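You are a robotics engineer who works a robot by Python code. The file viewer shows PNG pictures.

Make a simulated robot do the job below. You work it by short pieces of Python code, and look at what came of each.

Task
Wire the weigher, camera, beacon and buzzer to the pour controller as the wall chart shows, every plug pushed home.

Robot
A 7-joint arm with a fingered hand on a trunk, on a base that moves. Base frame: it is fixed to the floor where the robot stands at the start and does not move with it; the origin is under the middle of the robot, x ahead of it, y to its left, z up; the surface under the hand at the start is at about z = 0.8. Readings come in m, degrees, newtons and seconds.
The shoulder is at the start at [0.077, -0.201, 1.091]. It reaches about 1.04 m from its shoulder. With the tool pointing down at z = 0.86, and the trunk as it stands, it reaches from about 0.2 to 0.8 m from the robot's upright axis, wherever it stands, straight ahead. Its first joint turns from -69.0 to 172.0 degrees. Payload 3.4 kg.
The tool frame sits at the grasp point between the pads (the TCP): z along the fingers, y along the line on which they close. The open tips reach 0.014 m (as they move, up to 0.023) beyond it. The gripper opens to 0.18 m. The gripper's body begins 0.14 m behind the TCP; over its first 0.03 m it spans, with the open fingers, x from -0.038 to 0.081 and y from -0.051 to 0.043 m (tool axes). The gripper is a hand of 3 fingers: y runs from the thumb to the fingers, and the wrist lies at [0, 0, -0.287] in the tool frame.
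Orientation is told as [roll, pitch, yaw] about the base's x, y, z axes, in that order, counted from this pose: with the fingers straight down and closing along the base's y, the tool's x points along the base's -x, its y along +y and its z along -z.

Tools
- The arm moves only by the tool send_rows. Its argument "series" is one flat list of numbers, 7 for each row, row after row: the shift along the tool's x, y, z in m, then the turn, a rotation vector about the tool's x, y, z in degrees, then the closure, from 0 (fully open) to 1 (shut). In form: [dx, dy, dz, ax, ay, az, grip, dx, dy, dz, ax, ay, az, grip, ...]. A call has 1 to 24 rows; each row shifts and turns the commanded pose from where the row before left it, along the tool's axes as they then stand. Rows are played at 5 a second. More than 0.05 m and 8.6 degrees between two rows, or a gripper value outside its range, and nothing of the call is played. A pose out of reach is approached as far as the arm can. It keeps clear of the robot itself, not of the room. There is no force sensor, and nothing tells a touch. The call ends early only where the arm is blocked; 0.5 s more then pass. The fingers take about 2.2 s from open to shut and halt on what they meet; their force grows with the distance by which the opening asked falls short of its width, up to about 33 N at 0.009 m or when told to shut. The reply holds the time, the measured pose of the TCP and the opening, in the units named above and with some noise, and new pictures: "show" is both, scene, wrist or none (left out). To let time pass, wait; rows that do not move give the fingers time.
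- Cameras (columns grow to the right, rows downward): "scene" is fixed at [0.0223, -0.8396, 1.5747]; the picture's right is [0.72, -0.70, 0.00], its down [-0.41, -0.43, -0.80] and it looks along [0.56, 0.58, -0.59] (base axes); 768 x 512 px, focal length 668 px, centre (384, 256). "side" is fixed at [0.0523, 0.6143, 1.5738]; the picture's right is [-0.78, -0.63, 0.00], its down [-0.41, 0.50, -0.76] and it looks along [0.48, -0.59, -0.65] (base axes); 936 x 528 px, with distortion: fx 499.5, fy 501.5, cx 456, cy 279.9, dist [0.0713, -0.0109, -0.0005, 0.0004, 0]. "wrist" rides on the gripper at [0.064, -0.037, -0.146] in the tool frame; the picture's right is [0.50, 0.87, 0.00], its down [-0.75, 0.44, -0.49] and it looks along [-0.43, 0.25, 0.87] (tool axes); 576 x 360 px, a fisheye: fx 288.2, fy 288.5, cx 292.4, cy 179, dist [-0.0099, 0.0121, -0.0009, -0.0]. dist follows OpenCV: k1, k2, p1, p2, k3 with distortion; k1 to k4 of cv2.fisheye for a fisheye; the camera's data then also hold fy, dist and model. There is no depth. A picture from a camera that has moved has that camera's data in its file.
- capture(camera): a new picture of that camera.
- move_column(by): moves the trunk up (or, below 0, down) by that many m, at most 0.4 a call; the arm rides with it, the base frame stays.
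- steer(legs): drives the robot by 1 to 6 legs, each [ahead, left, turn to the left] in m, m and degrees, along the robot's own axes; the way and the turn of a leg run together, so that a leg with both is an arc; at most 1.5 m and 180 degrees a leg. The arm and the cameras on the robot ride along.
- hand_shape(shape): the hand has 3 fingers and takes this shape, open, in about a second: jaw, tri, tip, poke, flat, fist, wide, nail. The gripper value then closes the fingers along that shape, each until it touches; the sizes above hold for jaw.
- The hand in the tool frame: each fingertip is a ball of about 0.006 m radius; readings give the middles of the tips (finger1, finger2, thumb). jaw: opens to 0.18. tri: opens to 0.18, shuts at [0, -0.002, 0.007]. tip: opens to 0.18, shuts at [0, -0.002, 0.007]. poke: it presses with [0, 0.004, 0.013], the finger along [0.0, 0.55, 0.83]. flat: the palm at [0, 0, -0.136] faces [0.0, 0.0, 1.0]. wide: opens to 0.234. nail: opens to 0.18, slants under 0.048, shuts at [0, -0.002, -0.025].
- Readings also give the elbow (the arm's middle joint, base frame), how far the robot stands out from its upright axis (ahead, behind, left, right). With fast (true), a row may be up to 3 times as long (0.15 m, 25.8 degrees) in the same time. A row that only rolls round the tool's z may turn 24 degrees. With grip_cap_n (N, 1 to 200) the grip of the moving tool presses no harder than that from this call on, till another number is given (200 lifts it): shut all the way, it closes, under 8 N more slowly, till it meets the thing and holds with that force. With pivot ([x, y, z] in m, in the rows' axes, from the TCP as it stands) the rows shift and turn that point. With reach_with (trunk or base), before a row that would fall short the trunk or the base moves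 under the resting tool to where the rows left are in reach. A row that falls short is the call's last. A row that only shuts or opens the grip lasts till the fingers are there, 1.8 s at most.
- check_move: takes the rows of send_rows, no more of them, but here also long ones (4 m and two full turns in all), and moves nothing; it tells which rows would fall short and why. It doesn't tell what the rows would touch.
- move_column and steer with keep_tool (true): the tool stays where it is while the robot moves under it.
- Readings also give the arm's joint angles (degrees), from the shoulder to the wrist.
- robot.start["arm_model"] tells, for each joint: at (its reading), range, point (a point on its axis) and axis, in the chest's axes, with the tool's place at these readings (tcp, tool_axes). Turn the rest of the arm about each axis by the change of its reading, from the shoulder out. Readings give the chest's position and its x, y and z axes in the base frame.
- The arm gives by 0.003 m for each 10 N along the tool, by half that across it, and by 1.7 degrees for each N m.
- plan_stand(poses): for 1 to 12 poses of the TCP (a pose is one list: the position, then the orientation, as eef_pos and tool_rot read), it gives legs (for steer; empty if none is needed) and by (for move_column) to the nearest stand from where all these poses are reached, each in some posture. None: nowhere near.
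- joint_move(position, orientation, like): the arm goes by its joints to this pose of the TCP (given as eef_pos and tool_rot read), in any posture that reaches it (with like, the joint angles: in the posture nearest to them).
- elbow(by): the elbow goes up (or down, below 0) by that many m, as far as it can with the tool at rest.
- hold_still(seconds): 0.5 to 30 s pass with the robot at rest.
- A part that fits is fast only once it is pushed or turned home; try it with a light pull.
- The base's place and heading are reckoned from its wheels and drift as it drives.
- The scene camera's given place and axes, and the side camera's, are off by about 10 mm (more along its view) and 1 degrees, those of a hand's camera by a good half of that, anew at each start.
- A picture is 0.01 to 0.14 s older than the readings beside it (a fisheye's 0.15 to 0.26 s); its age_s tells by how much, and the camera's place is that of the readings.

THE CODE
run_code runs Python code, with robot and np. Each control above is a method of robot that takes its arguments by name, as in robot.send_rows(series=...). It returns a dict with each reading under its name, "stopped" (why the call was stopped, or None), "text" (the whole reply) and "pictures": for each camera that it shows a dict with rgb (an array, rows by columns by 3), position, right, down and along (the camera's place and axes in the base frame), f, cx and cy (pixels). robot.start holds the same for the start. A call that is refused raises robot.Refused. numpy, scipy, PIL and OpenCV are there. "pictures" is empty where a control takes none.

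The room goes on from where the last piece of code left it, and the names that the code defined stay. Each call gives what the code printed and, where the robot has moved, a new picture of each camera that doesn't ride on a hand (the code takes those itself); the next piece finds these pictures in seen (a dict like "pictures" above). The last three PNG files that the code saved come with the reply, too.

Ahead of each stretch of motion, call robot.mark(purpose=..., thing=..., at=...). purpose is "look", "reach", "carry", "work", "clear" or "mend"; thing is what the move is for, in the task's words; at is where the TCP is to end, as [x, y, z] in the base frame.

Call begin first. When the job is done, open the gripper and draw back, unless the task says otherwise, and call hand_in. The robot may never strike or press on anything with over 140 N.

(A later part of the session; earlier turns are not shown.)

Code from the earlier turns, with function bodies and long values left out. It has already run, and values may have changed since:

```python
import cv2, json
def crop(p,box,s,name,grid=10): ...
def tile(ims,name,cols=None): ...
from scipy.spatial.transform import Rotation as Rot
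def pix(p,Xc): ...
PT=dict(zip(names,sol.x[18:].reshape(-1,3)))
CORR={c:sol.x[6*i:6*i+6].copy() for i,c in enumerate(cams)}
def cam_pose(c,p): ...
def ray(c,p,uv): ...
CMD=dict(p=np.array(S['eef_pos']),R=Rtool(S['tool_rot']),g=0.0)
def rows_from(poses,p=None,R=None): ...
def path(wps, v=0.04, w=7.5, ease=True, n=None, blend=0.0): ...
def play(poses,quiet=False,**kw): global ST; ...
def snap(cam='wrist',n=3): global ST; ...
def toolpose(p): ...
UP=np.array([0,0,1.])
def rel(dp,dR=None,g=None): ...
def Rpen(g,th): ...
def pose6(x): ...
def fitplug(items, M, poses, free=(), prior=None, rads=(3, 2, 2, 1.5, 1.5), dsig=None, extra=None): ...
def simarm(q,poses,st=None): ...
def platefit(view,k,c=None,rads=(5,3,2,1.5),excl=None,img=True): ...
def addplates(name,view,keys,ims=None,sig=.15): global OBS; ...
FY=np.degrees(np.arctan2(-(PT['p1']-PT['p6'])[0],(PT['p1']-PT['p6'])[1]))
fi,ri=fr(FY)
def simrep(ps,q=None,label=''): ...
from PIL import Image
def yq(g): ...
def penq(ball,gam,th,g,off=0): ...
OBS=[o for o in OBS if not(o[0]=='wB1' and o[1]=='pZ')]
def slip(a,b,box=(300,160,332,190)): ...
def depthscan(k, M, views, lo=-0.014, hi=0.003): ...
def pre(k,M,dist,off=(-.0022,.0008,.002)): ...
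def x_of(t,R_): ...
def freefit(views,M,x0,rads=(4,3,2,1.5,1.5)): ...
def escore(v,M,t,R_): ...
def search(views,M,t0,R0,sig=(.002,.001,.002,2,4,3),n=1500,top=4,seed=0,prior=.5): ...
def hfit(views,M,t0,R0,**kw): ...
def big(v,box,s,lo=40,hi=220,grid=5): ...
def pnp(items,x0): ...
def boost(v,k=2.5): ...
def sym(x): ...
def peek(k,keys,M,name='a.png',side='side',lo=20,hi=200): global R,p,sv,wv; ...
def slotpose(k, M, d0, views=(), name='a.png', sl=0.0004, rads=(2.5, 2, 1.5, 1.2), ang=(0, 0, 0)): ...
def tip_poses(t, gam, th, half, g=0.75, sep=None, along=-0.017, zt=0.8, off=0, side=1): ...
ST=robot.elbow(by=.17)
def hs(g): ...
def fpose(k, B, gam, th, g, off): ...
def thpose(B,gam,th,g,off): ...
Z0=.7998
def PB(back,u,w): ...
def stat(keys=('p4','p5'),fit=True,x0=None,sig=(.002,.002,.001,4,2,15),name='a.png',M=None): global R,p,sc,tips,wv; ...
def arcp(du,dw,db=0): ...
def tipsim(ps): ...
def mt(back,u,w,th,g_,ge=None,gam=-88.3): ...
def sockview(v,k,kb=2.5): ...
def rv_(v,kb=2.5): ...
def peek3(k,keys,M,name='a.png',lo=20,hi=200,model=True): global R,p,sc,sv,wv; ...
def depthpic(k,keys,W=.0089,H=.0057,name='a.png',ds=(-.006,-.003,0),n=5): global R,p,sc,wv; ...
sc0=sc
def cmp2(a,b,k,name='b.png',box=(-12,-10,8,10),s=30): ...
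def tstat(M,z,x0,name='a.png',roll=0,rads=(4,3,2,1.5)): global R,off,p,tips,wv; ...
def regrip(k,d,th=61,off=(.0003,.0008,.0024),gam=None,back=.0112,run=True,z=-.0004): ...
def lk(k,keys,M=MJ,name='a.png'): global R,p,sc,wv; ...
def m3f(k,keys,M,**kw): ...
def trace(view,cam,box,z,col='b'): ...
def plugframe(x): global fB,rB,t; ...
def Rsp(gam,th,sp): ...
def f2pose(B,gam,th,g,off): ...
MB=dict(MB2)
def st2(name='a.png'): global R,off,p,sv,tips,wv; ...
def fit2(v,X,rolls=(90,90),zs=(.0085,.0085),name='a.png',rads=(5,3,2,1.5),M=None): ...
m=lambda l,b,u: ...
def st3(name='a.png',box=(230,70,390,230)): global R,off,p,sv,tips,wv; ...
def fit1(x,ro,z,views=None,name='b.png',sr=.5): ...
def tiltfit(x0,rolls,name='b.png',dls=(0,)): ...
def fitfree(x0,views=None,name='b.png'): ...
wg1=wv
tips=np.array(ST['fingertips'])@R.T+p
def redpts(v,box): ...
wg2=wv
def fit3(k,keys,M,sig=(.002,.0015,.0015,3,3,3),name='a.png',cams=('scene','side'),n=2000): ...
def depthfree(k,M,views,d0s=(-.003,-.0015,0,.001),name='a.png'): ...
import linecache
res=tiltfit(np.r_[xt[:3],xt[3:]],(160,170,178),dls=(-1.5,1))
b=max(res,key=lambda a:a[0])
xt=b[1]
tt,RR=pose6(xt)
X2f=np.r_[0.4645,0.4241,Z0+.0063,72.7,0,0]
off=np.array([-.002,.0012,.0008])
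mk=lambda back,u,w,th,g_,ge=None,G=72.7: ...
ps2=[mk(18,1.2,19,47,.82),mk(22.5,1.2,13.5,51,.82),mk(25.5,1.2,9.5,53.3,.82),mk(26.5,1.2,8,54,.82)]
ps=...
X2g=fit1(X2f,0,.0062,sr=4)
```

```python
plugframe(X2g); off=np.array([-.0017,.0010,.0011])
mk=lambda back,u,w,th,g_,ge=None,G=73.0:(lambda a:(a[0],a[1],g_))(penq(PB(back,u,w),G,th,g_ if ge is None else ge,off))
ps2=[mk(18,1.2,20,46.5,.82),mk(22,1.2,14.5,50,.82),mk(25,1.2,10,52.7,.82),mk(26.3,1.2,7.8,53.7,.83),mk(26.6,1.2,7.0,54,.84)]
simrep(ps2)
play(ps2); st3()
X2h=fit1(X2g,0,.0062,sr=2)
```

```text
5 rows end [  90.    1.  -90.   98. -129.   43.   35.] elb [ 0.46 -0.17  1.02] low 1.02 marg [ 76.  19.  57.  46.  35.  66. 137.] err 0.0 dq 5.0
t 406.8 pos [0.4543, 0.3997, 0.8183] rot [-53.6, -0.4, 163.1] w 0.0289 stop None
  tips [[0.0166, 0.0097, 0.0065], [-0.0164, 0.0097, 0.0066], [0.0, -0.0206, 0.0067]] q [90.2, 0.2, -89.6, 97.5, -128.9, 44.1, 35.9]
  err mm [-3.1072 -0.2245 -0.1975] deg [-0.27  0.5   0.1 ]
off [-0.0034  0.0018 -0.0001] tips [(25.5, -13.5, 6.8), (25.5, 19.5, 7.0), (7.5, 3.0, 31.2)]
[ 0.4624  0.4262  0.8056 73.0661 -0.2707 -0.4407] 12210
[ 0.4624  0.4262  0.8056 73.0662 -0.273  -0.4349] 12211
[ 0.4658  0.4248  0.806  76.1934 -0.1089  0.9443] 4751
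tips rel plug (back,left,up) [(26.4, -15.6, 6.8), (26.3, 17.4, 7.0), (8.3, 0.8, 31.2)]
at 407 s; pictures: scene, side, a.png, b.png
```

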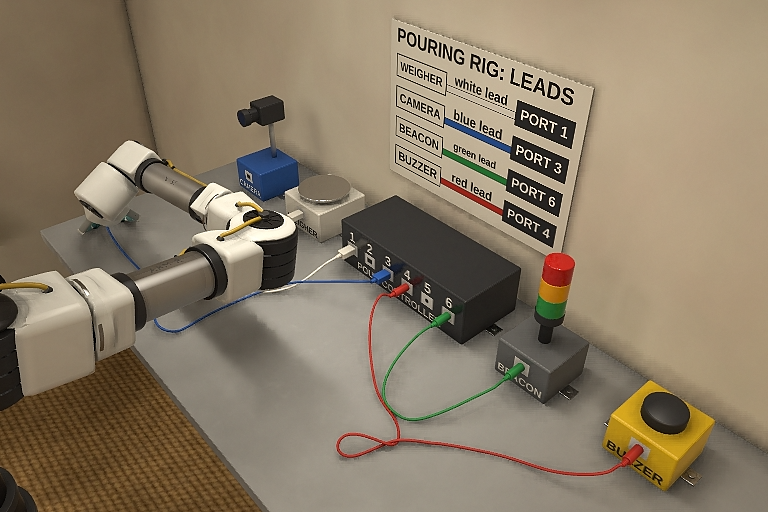

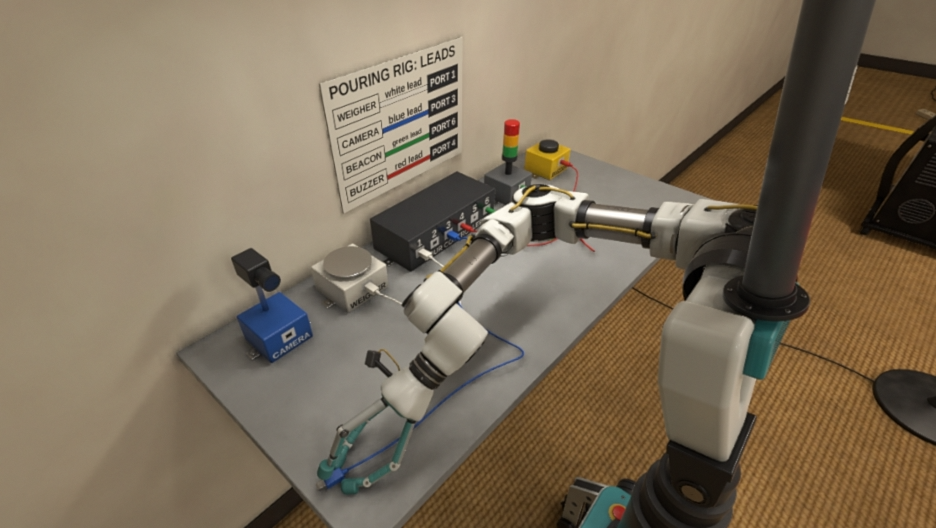

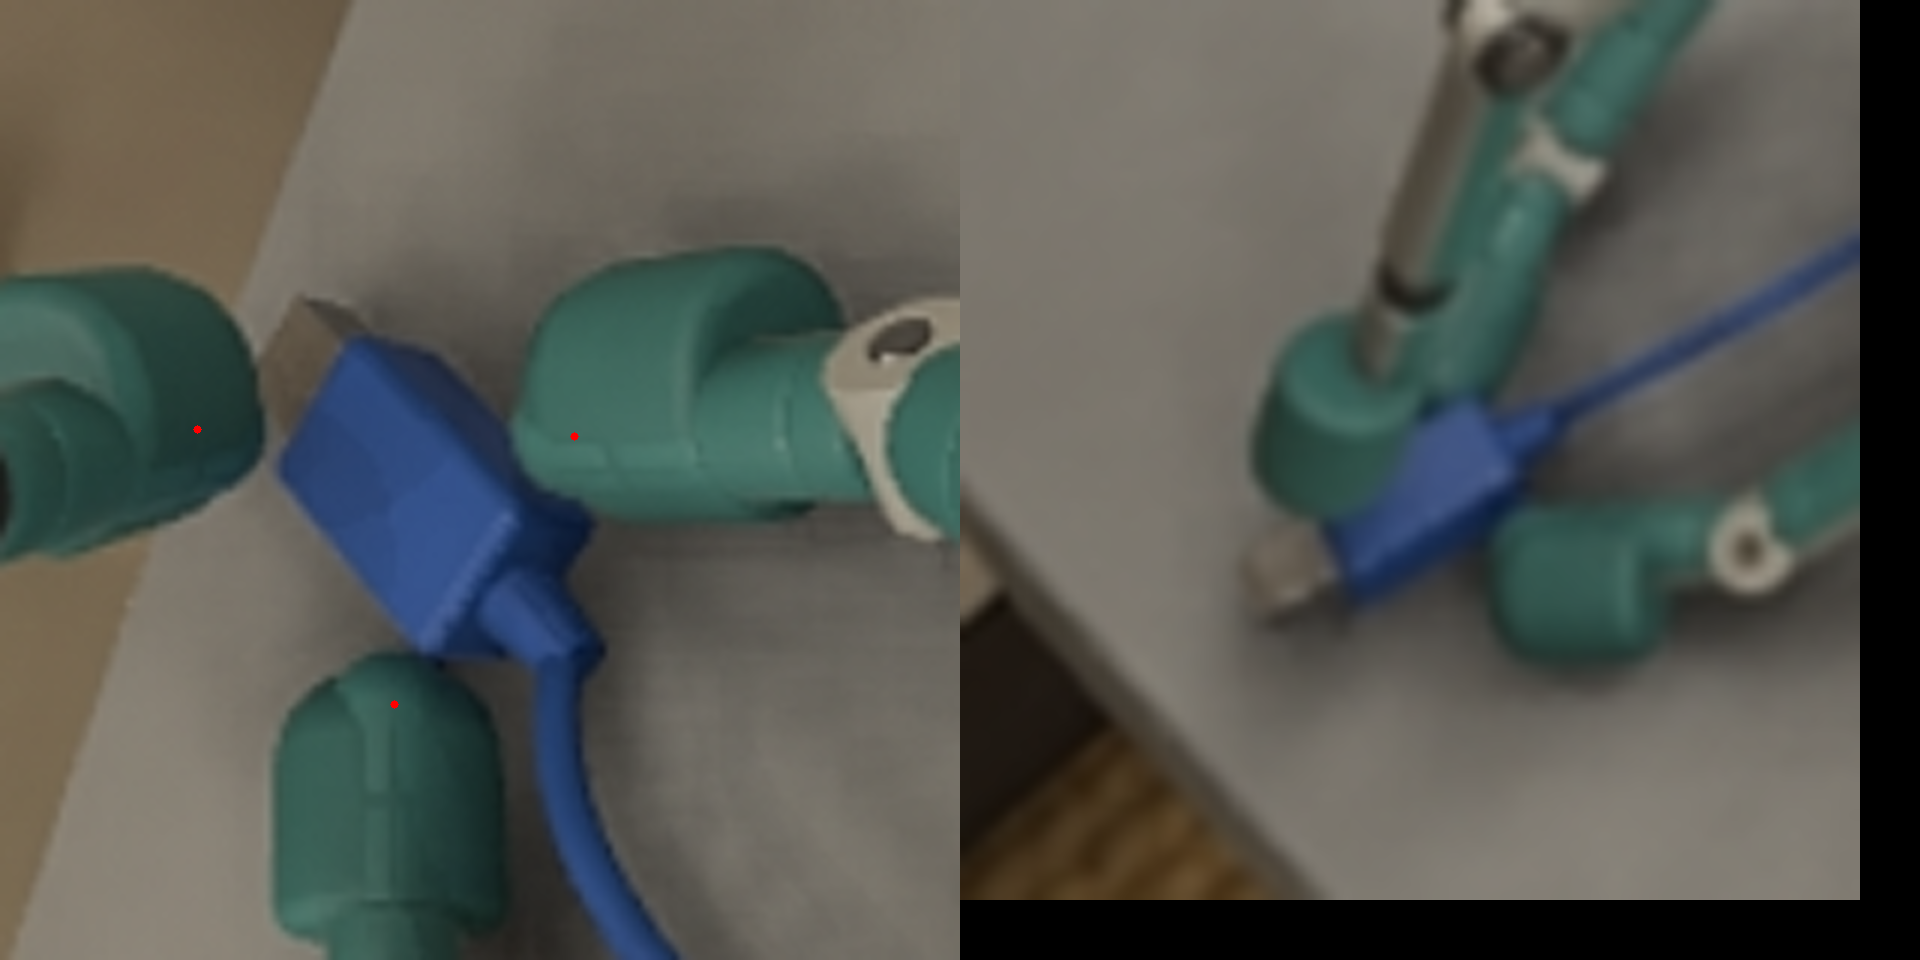

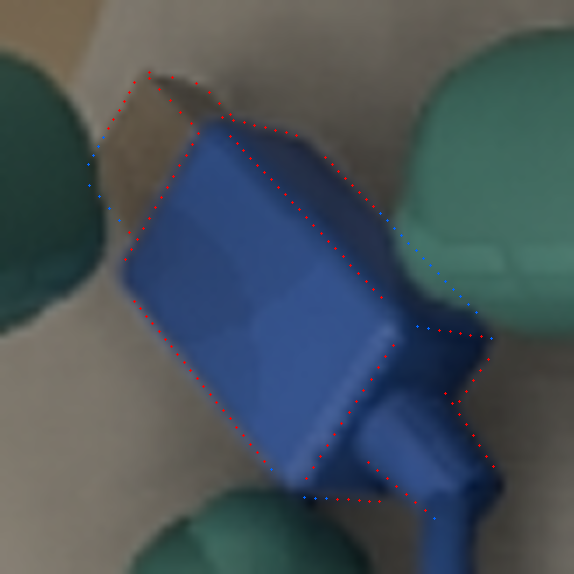

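```python
plugframe(X2h); yt=CMD['R'][:,1]; d0=-UP*.0003
ps=[rel(yt*.0014+d0,g=.88),rel(yt*.0019+d0,g=.905),rel(yt*.0019+d0,g=.905),rel(yt*.0019+d0,g=.935),rel(yt*.0019+d0,g=.935),rel(yt*.0019+d0,g=.935)]
play(ps,grip_cap_n=7); st3()
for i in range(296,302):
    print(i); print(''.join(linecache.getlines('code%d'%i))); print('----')
```

```text
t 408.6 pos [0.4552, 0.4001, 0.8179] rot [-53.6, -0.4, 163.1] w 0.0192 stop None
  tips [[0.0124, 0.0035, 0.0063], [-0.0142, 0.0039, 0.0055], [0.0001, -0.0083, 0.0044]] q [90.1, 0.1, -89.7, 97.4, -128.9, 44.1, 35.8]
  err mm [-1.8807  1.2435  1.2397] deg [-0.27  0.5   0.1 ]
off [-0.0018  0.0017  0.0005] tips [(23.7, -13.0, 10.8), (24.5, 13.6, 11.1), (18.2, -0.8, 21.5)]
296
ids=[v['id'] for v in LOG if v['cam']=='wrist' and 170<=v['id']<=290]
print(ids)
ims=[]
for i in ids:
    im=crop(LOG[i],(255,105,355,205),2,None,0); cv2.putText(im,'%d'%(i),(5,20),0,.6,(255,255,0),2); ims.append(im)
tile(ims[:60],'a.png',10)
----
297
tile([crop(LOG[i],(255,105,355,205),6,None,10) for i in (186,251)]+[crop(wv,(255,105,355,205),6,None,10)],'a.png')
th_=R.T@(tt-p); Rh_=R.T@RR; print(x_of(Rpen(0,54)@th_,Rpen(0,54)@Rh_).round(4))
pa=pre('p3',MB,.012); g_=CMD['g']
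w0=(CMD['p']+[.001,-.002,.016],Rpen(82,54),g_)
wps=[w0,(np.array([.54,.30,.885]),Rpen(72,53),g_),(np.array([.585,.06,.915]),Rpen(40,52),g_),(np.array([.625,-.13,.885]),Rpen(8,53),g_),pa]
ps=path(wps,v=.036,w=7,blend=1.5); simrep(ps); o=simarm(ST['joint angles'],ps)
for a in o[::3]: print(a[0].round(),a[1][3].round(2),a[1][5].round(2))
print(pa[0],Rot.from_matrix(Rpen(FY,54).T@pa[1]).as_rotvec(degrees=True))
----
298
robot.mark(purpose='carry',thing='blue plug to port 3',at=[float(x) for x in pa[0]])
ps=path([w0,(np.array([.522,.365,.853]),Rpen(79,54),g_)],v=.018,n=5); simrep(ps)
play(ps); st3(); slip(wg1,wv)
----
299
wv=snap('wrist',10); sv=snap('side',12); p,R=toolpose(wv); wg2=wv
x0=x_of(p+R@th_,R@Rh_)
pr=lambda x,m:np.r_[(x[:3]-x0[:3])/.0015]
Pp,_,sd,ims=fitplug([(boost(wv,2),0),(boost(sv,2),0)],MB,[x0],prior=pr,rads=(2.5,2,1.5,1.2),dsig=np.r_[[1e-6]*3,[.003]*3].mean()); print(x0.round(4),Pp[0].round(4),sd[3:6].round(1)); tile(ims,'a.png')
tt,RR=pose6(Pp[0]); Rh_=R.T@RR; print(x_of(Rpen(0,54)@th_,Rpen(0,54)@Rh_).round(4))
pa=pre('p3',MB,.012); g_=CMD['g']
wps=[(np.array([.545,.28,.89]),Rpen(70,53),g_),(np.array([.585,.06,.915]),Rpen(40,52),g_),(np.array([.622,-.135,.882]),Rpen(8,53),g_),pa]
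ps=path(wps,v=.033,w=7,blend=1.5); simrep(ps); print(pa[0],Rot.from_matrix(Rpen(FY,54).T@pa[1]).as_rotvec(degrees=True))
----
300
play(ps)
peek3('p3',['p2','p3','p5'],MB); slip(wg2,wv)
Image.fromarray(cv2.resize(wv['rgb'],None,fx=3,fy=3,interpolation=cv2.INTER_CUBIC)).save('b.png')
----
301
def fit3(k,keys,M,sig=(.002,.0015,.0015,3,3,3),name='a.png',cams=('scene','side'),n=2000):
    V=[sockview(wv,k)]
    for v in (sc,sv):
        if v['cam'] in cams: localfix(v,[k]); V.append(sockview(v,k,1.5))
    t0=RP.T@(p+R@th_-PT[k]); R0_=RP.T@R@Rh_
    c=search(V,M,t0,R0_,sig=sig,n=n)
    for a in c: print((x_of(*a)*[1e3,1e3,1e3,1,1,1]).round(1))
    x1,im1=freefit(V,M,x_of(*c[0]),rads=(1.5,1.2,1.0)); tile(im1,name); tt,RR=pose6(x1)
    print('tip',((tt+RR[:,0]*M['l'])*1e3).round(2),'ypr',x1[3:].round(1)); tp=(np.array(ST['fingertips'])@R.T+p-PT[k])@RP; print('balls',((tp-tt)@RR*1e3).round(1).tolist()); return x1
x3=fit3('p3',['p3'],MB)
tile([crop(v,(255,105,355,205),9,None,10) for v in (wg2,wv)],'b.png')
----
at 409 s; pictures: scene, side, a.png
```

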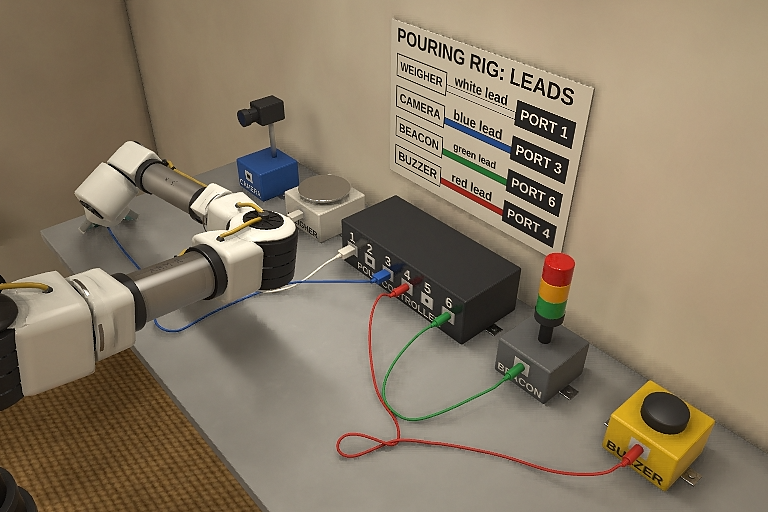

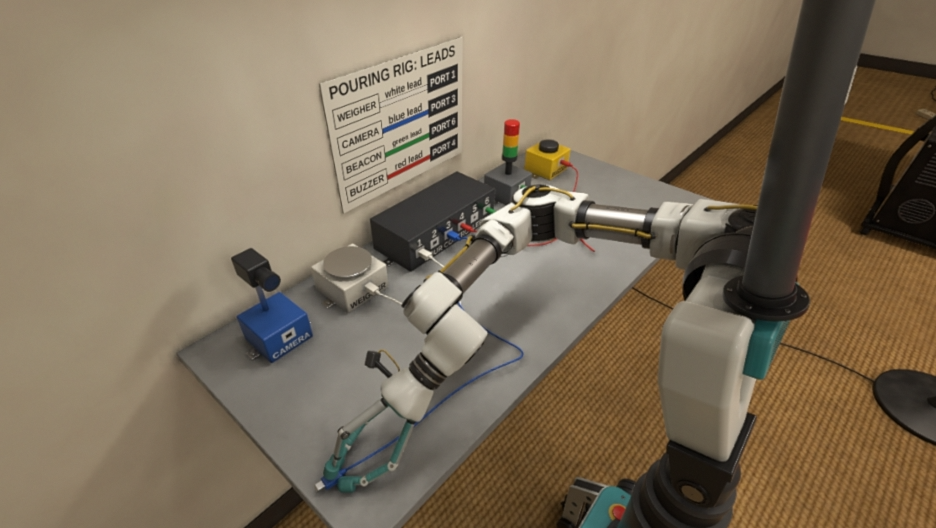

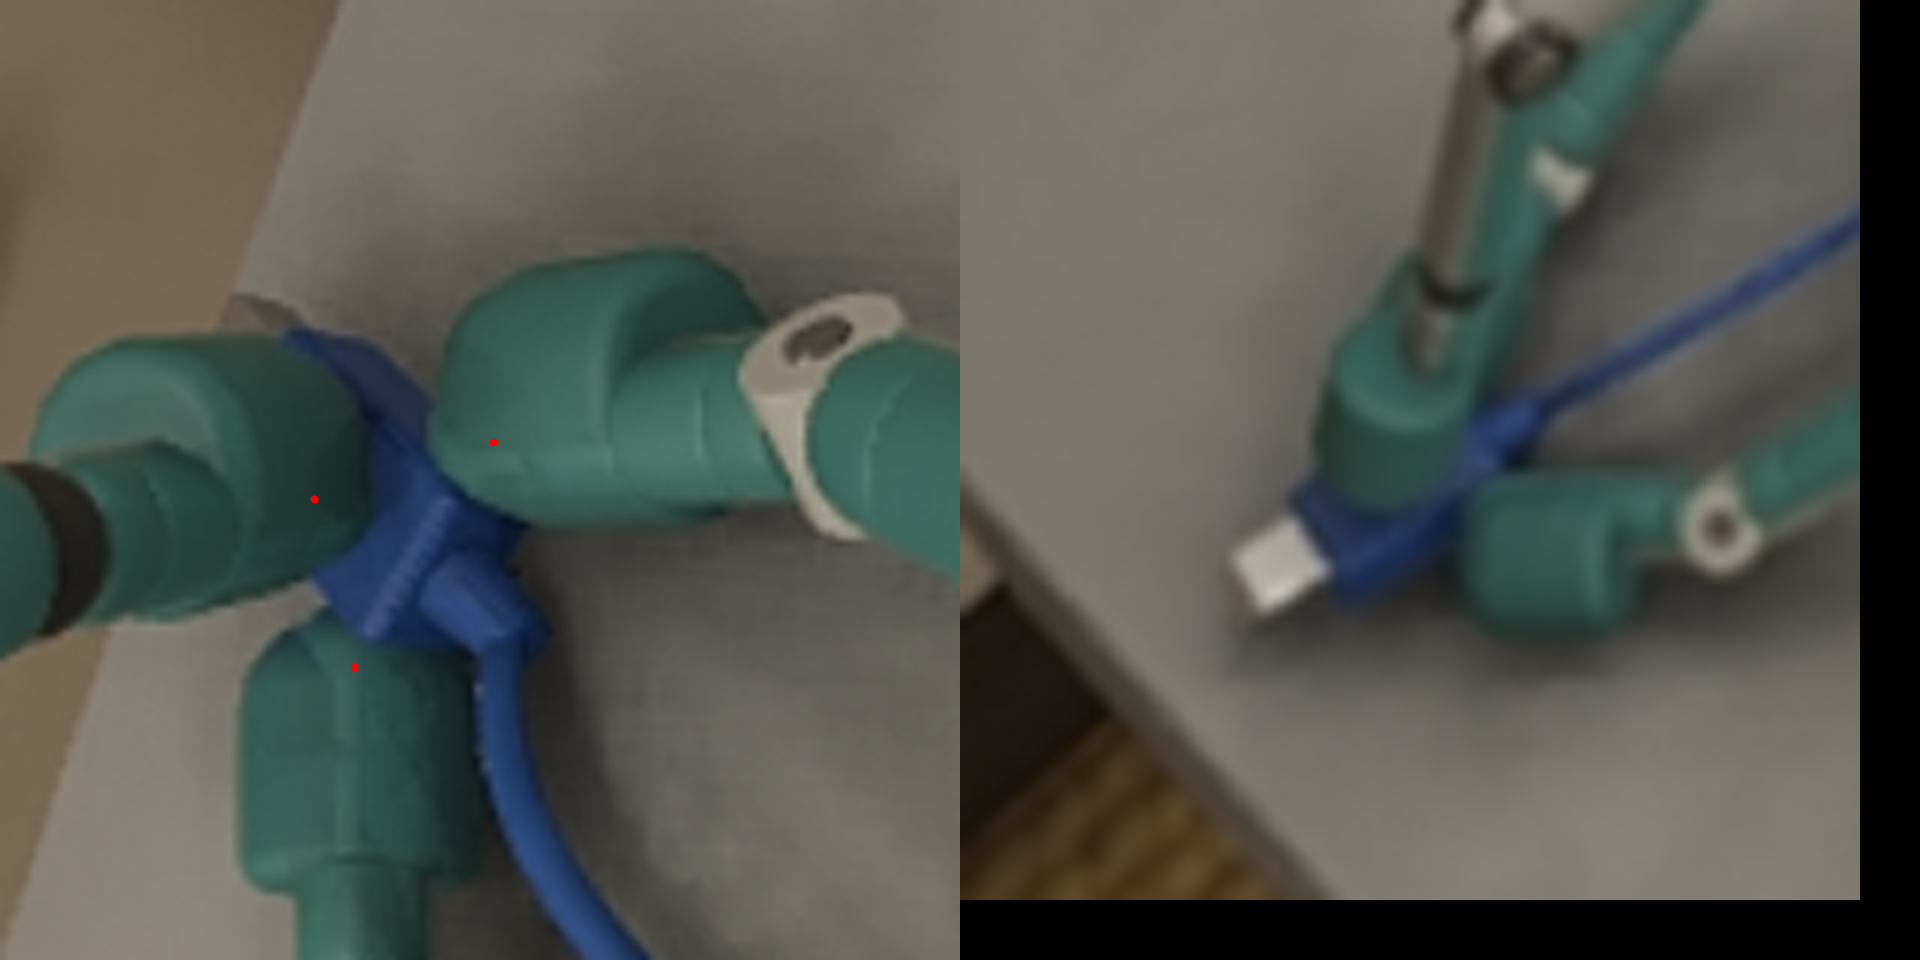

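```python
wv=snap('wrist',10); sv=snap('side',12); wk1=wv; p,R=toolpose(wv); tips=np.array(ST['fingertips'])@R.T+p
t0,R0_=pose6([0.4616,0.4272,0.809,73,0,0])
c=search([boost(wv)],MB,t0,R0_,sig=(.002,.0015,.002,2.5,4,4),n=2500)
for a in c: print(x_of(*a).round(4))
x0=x_of(*c[0])
pr=lambda x,m:np.r_[(x[:3]-x0[:3])/.002]
Pp,_,sd,ims=fitplug([(boost(wv,2),0),(boost(sv,2),0)],MB,[x0],prior=pr,rads=(2.5,2,1.5,1.2),dsig=.0015); print(Pp[0].round(4),sd[3:6].round(1)); tile(ims,'b.png')
tt,RR=pose6(Pp[0]); print('tips in plug frame',((tips-tt)@RR*1e3).round(1))
print(x_of(Rpen(0,54)@(R.T@(tt-p)),Rpen(0,54)@(R.T@RR)).round(4))
tile([crop(v,(255,105,355,205),6,None,10) for v in (wg1,wg2,wv)],'a.png')
```

```text
scores [1414, 1380, 1376, 1374, 1371, 1353, 1312, 1265]
[ 0.4623  0.431   0.8074 73.0071 -2.5667 -2.1343]
[ 0.4625  0.4284  0.8094 74.2071 -1.1861  3.235 ]
[ 0.4623  0.4316  0.8074 73.4664 -3.6946  3.6857]
[ 0.4627  0.4269  0.8109 74.868  -0.7701  3.1911]
[ 0.4622  0.4282  0.8087 74.8175 -0.237  -2.9613] [0.3 0.5 1. ]
tips in plug frame [[-25.8 -13.1   1.3]
 [-25.9  13.5   3. ]
 [-19.9  -1.6  12.6]]
[ 0.0285  0.0014 -0.0083  1.8399 -0.5139 -3.3649]
at 409 s; pictures: b.png, a.png
```

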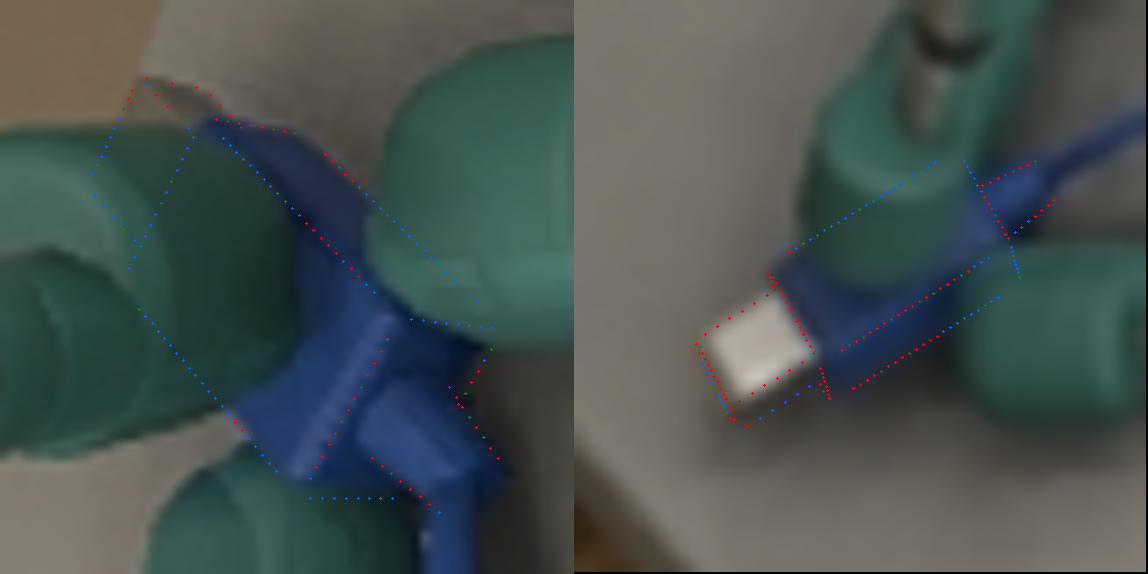

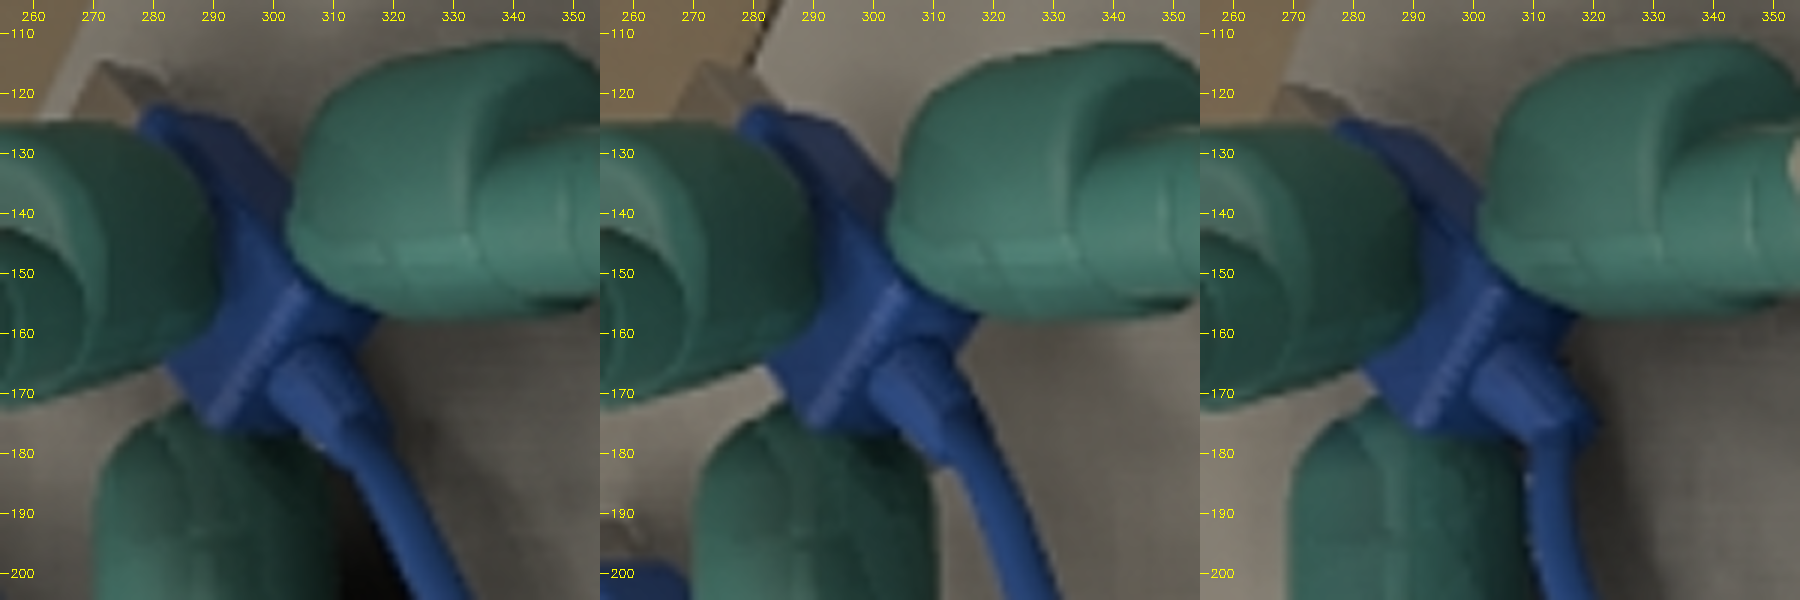

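```python
th_=R.T@(tt-p); Rh_=R.T@RR
def tri2(us,ud):
    o1,d1=ray('scene',sc0,np.array(us,float)); o2,d2=ray('side',sv,np.array(ud,float))
    A=np.c_[d1,-d2]; s=np.linalg.lstsq(A,o2-o1,rcond=None)[0]; return ((o1+d1*s[0]+o2+d2*s[1])/2).round(3), round(float(np.linalg.norm(o1+d1*s[0]-o2-d2*s[1])),4)
sc0=snap('scene',12); svK0=sv; scK0=sc0
print('lens',tri2((242,117),(272,281)), 'PT',PT['pK'])
pa=pre('pK',MB,.012); g_=CMD['g']; print(pa[0],Rot.from_matrix(Rpen(FY,54).T@pa[1]).as_rotvec(degrees=True), CMD['p'])
w0=(CMD['p']+[.002,-.002,.016],Rpen(72,54),g_)
wps=[w0,(np.array([.485,.375,.857]),Rpen(60,54),g_),(np.array([.56,.32,.875]),Rpen(28,54),g_),(np.array([.635,.289,.866]),Rpen(1,54),g_),pa]
ps=path(wps,v=.028,w=6.5,blend=1.2); simrep(ps); o=simarm(ST['joint angles'],ps)
for a in o[::2]: print(a[0].round(),a[1][3].round(2),a[1][5].round(2))
tile([crop(sc0,(225,140,310,225),10,None,10),crop(sv,(245,290,330,375),10,None,10)],'a.png')
print([o[:2] for o in OBS if o[1]=='pK'])
```

```text
lens (array([0.736, 0.277, 0.987]), 0.002) PT [0.734  0.2799 0.8475]
[0.6832 0.2815 0.854 ] [-0.5677 -0.4969  3.7877] [0.4571 0.3989 0.8167]
 16 rows end [  90.  -15.  -79.   73. -158.   95.   86.] elb [ 0.44 -0.07  1.03] low 1.02 marg [79.  8. 58. 39.  6. 17. 86.] err 0.0 dq 7.0
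[  90.    1.  -89.   98. -129.   44.   36.] [ 0.46 -0.17  1.02] [0.39 0.18 0.99]
[  91.    1.  -86.  103. -136.   55.   48.] [ 0.46 -0.18  1.03] [0.37 0.17 1.02]
[  91.    0.  -83.  105. -143.   67.   59.] [ 0.46 -0.17  1.03] [0.36 0.18 1.03]
[  91.   -2.  -82.  104. -147.   77.   67.] [ 0.46 -0.15  1.03] [0.35 0.19 1.04]
[  91.   -5.  -82.  101. -150.   87.   74.] [ 0.45 -0.13  1.03] [0.36 0.22 1.04]
[  91.   -9.  -81.   93. -153.   93.   80.] [ 0.45 -0.11  1.03] [0.37 0.25 1.04]
[  91.  -14.  -81.   83. -156.   98.   84.] [ 0.44 -0.08  1.03] [0.4  0.28 1.03]
[  90.  -15.  -79.   75. -158.   96.   86.] [ 0.44 -0.07  1.03] [0.44 0.29 1.03]
[('side', 'pK'), ('wrist', 'pK'), ('wW1', 'pK')]
at 409 s; pictures: a.png
```

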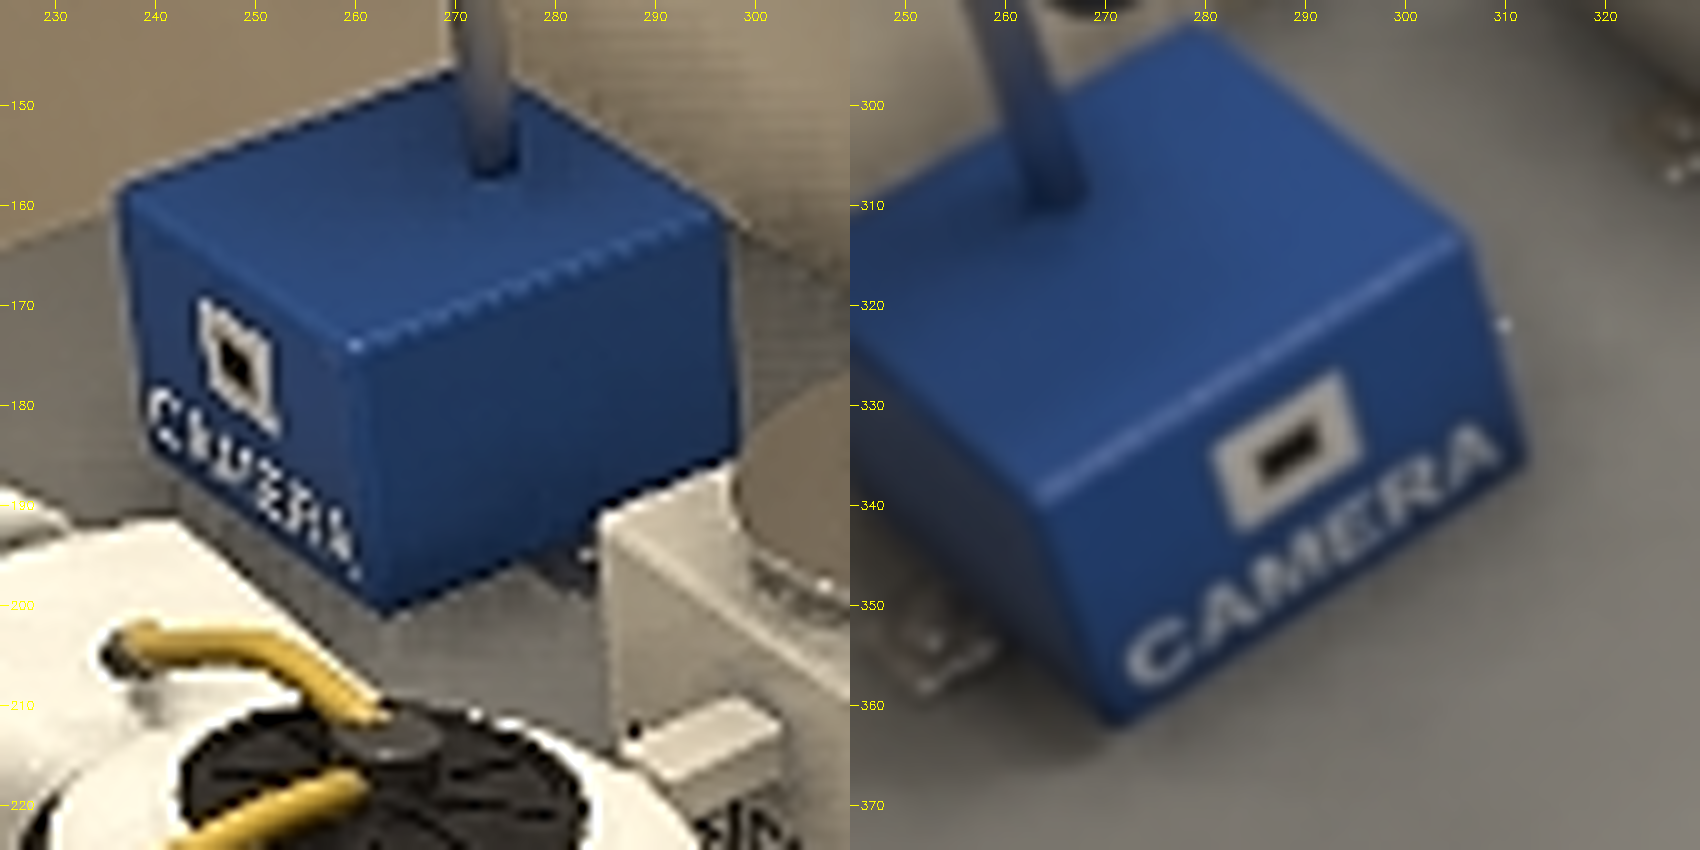

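```python
a,_=tri2((236.2,158.3),(263.5,339)); b,_=tri2((260,174),(306,313)); print(a,b,np.degrees(np.arctan2(b[0]-a[0],a[1]-b[1])))
def onz(v,u,z):
    o,d=ray(v['cam'],v,np.array(u,float)); return o+d*(z-o[2])/d[2]
for v,u1,u2,z in ((sv,(263.5,339),(306,313),(a[2]+b[2])/2),(sv,(271,362),(312.3,336),Z0),(sc0,(236.2,158.3),(260,174),(a[2]+b[2])/2)):
    A=onz(v,u1,z); B=onz(v,u2,z); print(A.round(4),B.round(4),np.degrees(np.arctan2(B[0]-A[0],A[1]-B[1])).round(2))
ext=[(pa[0]+fi*d,pa[1],g_) for d in (.01,.02,.03,.04)]
simrep(ps+ext)
rows=rows_from(ps+ext); r=robot.check_move(series=[float(x) for row in rows for x in row]); print(r['text'])
print([ (j['range']) for j in robot.start['arm_model']['joints']] if 'joints' in robot.start['arm_model'] else robot.start['arm_model'])
```

```text
[0.739 0.326 0.872] [0.734 0.231 0.871] -3.0127875041833425
[0.7391 0.3258 0.8715] [0.7328 0.2317 0.8715] -3.87
[0.7449 0.3252 0.7998] [0.7366 0.2296 0.7998] -4.97
[0.7388 0.3264 0.8715] [0.7342 0.2312 0.8715] -2.8
 20 rows end [  90.  -15.  -78.   66. -159.   89.   82.] elb [ 0.44 -0.06  1.03] low 1.02 marg [79.  8. 58. 39.  5. 17. 86.] err 0.0 dq 7.0
every row is in reach
fingertips at the last pose, as now bent (base frame): [[0.723, 0.267, 0.848], [0.725, 0.293, 0.849], [0.73, 0.279, 0.859]]
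{'at': [0.23, 147.03, 37.24, 101.99, -32.81, 89.92, 127.67], 'range': [[-66.0, 170.0], [-23.0, 147.0], [-147.0, 147.0], [2.0, 144.0], [-164.0, 164.0], [-115.0, 115.0], [-172.0, 172.0]], 'point': [[0.0165, -0.1219, 0.0006], [0.0165, -0.1968, 0.0009], [0.0157, -0.2592, 0.098], [0.0395, -0.3886, 0.3352], [0.133, -0.3329, 0.381], [0.2814, -0.1331, 0.4092], [0.2922, -0.1334, 0.3553]], 'axis': [[-0.0007, -1.0, 0.0038], [-1.0, 0.0007, -0.0071], [-0.0064, -0.541, 0.841], [-0.6077, 0.67, 0.4264], [0.7782, 0.6096, 0.151], [-0.5967, 0.7926, -0.1249], [0.1969, -0.0063, -0.9804]], 'slides': [False, False, False, False, False, False, False], 'tcp': [0.338, -0.1349, 0.1276], 'tool_axes': [[-0.9804, 0.0018, -0.1969], [0.003, 1.0, -0.0058], [0.1969, -0.0063, -0.9804]]}
at 409 s; pictures: scene, side
```

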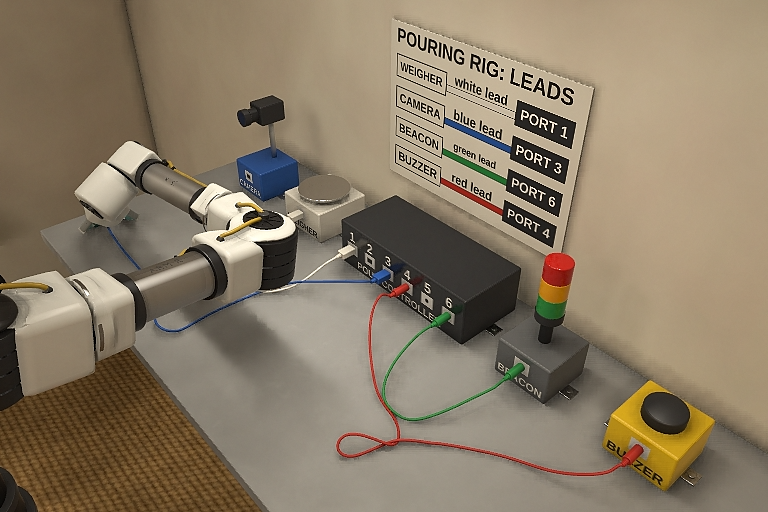

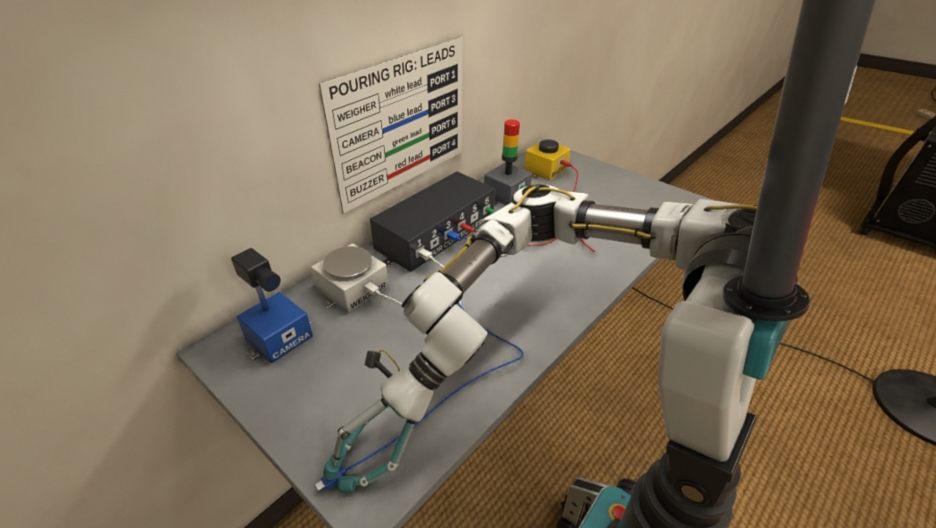

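```python
robot.mark(purpose='carry',thing='blue plug to the camera socket',at=[float(x) for x in pa[0]])
wps=[w0,(np.array([.49,.368,.849]),Rpen(58,54),g_),(np.array([.56,.322,.860]),Rpen(28,54),g_),(np.array([.625,.291,.860]),Rpen(2,54),g_)]
ps=path(wps,v=.02,w=6,blend=1.2); simrep(ps)
play(ps)
wv=snap('wrist',12); wk2=wv; slip(wk1,wv)
Image.fromarray(cv2.resize(wv['rgb'],None,fx=3,fy=3,interpolation=cv2.INTER_CUBIC)).save('b.png')
tile([crop(v,(255,105,355,205),8,None,10) for v in (wk1,wv)],'a.png')
```

```text
15 rows end [  90.  -14.  -81.   84. -157.   99.   84.] elb [ 0.44 -0.07  1.02] low 1.02 marg [79.  9. 58. 39.  7. 16. 88.] err 0.0 dq 7.0
t 412.7 pos [0.6231, 0.2919, 0.8598] rot [-53.8, 0.1, 92.3] w 0.0191 stop None
  tips [[0.0124, 0.0035, 0.0063], [-0.0142, 0.0039, 0.0055], [0.0001, -0.0083, 0.0044]] q [98.7, -15.3, -88.7, 82.2, -146.4, 95.2, 91.7]
  err mm [-1.9  0.9 -0.2] deg [-0.11  0.2   0.3 ]
  plug shift in wrist picture px [-0.25 -0.75]
at 413 s; pictures: scene, side, b.png, a.png
```

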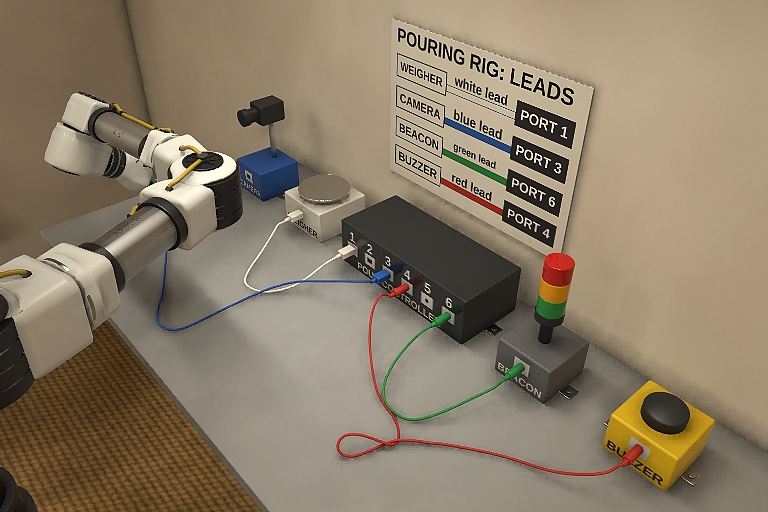

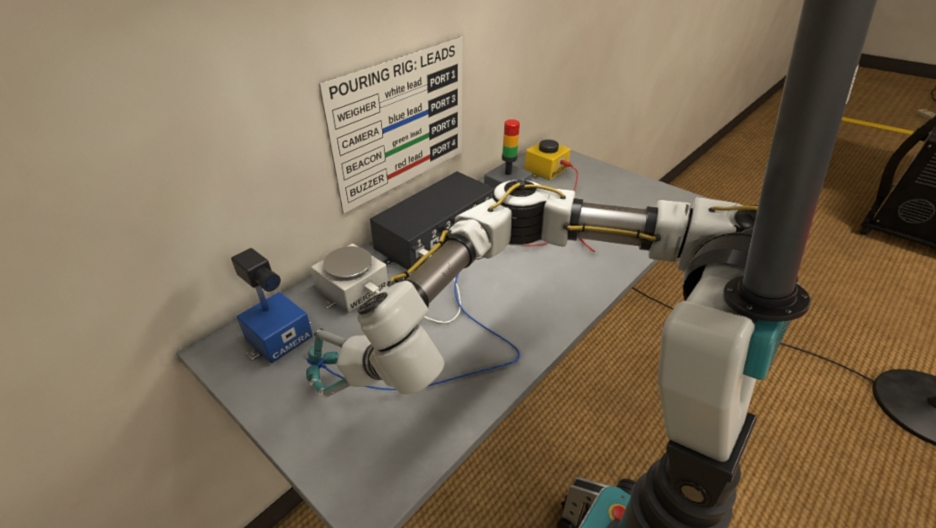

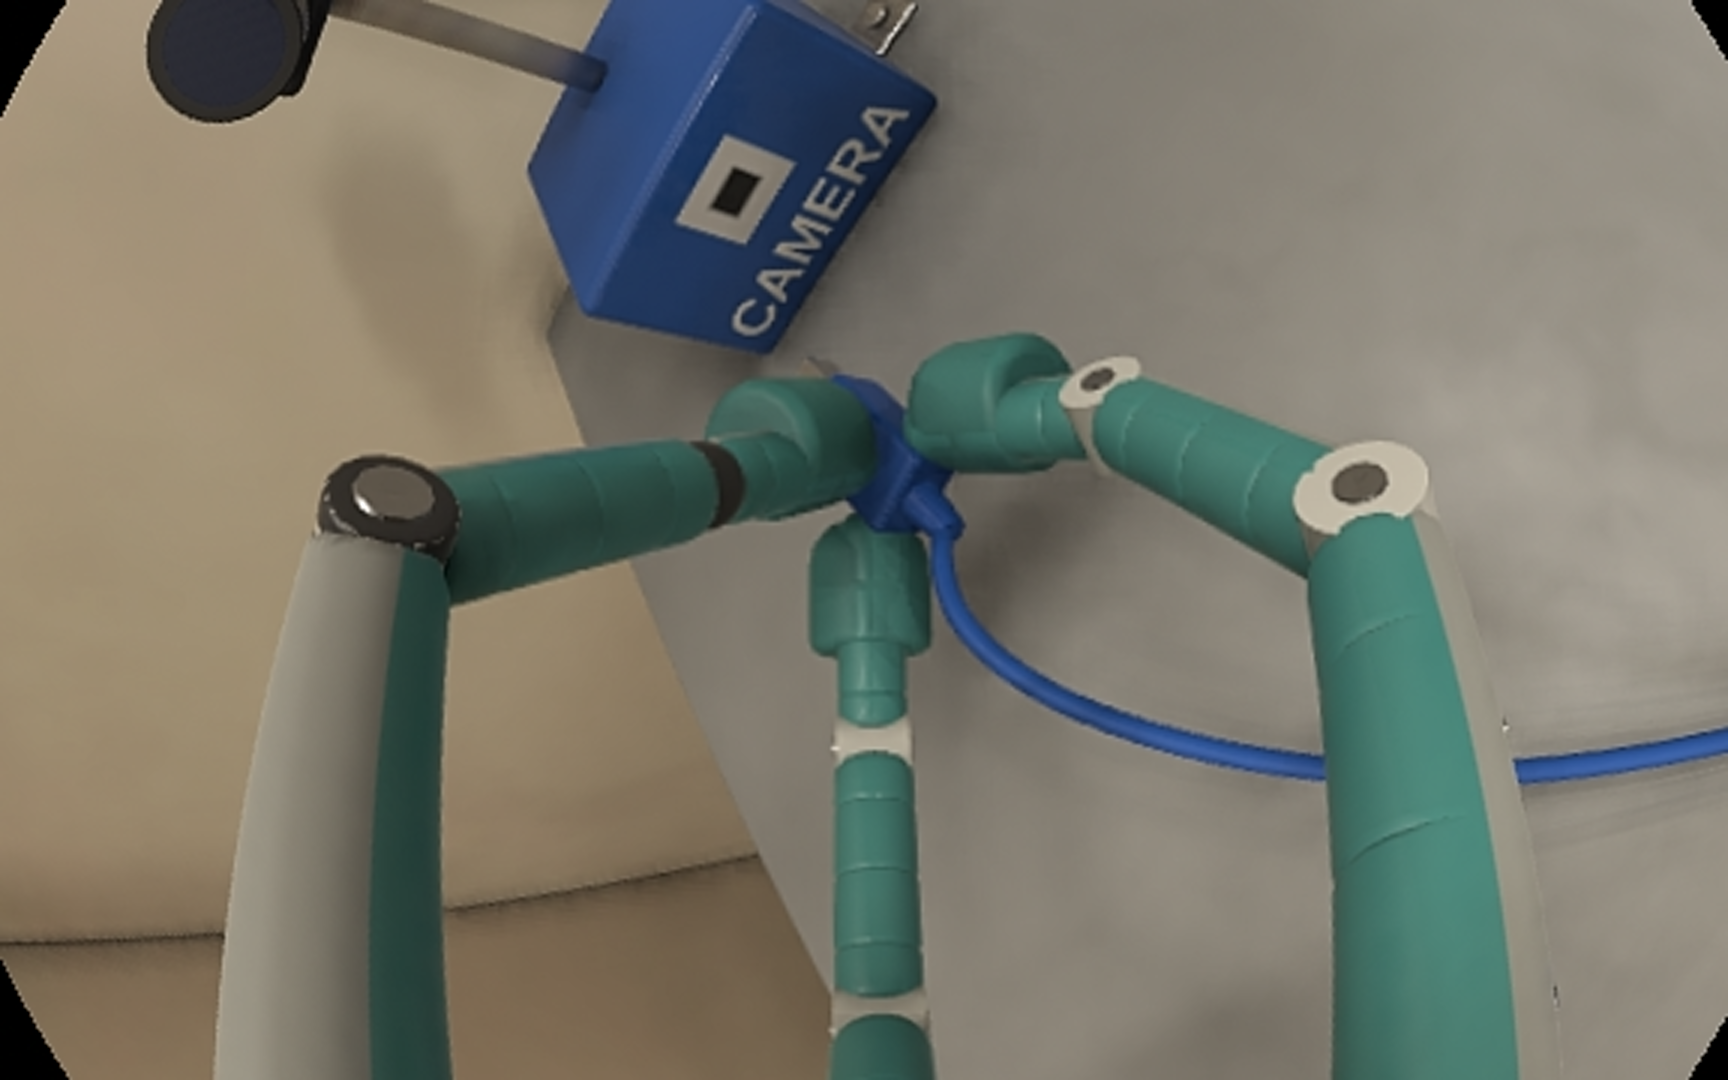

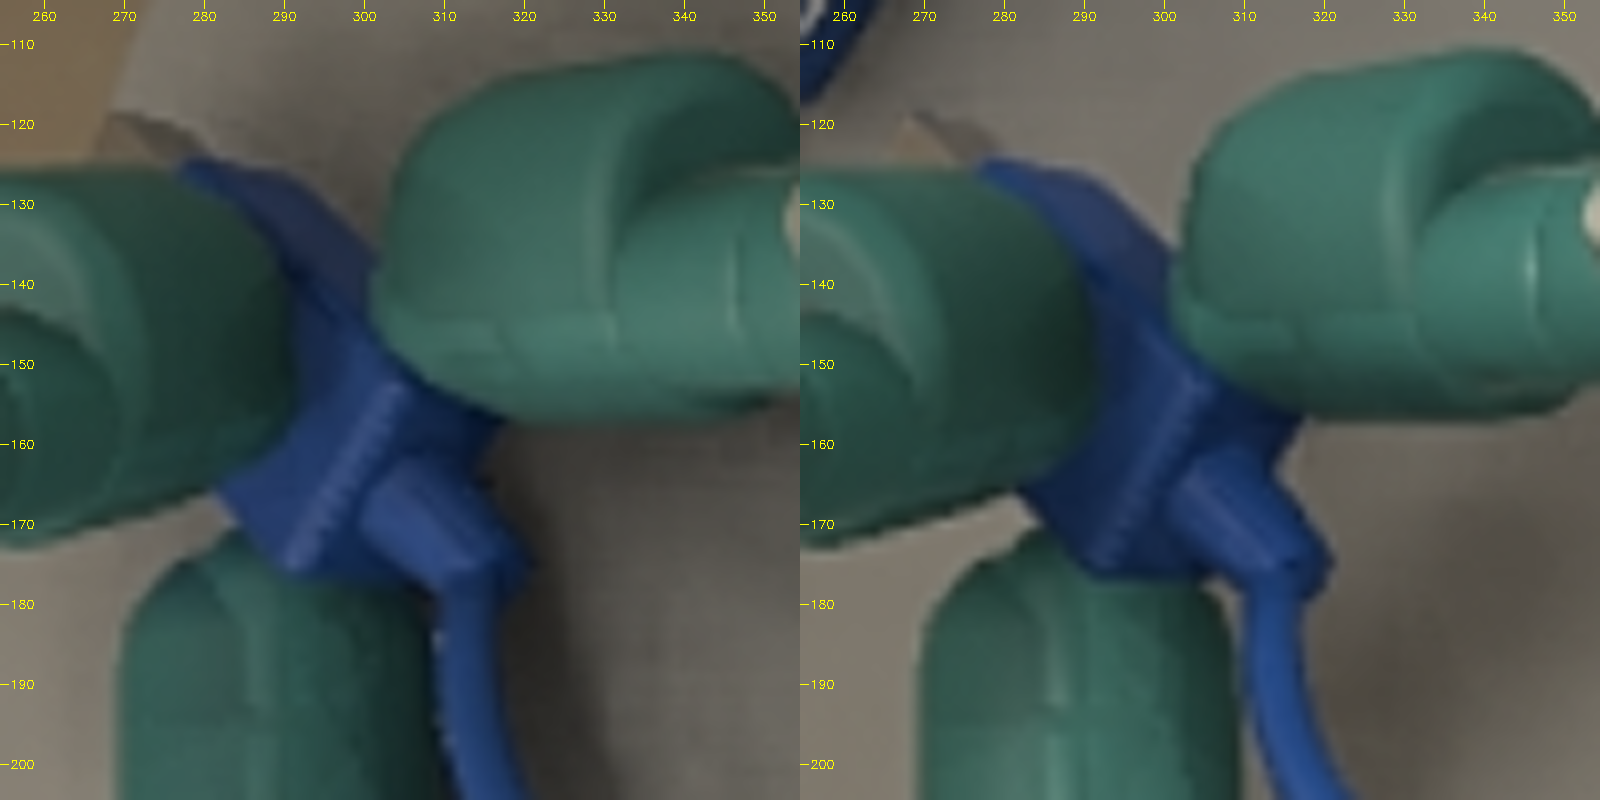

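```python
PT0={k:v.copy() for k,v in PT.items()}; CORR0={k:np.array(v).copy() for k,v in CORR.items()}; OBS0=list(OBS)
ims=[]; addplates('wK1',wv,['pK'],ims)
for v in (scK0,svK0):
    u,c,dd,hs_,ws,im=platefit(v,'pK',rads=(2,1.5,1.5)); o,Rc=cam_pose(v['cam'],v); print(v['cam'],u,pix(v,(PT['pK']-o)@Rc)[0],ws); ims.append(im)
tile(ims,'a.png')
```

```text
wK1 pK [244.72  63.51] d [-2.9 -1.7  0.5] along -3.0 hole -0.36 n 92
scene [248.1687 175.993 ] [247.8746 175.8362] 88.0
side [288.3479 334.7519] [288.2397 334.8815] 92.0
at 413 s; pictures: a.png
```

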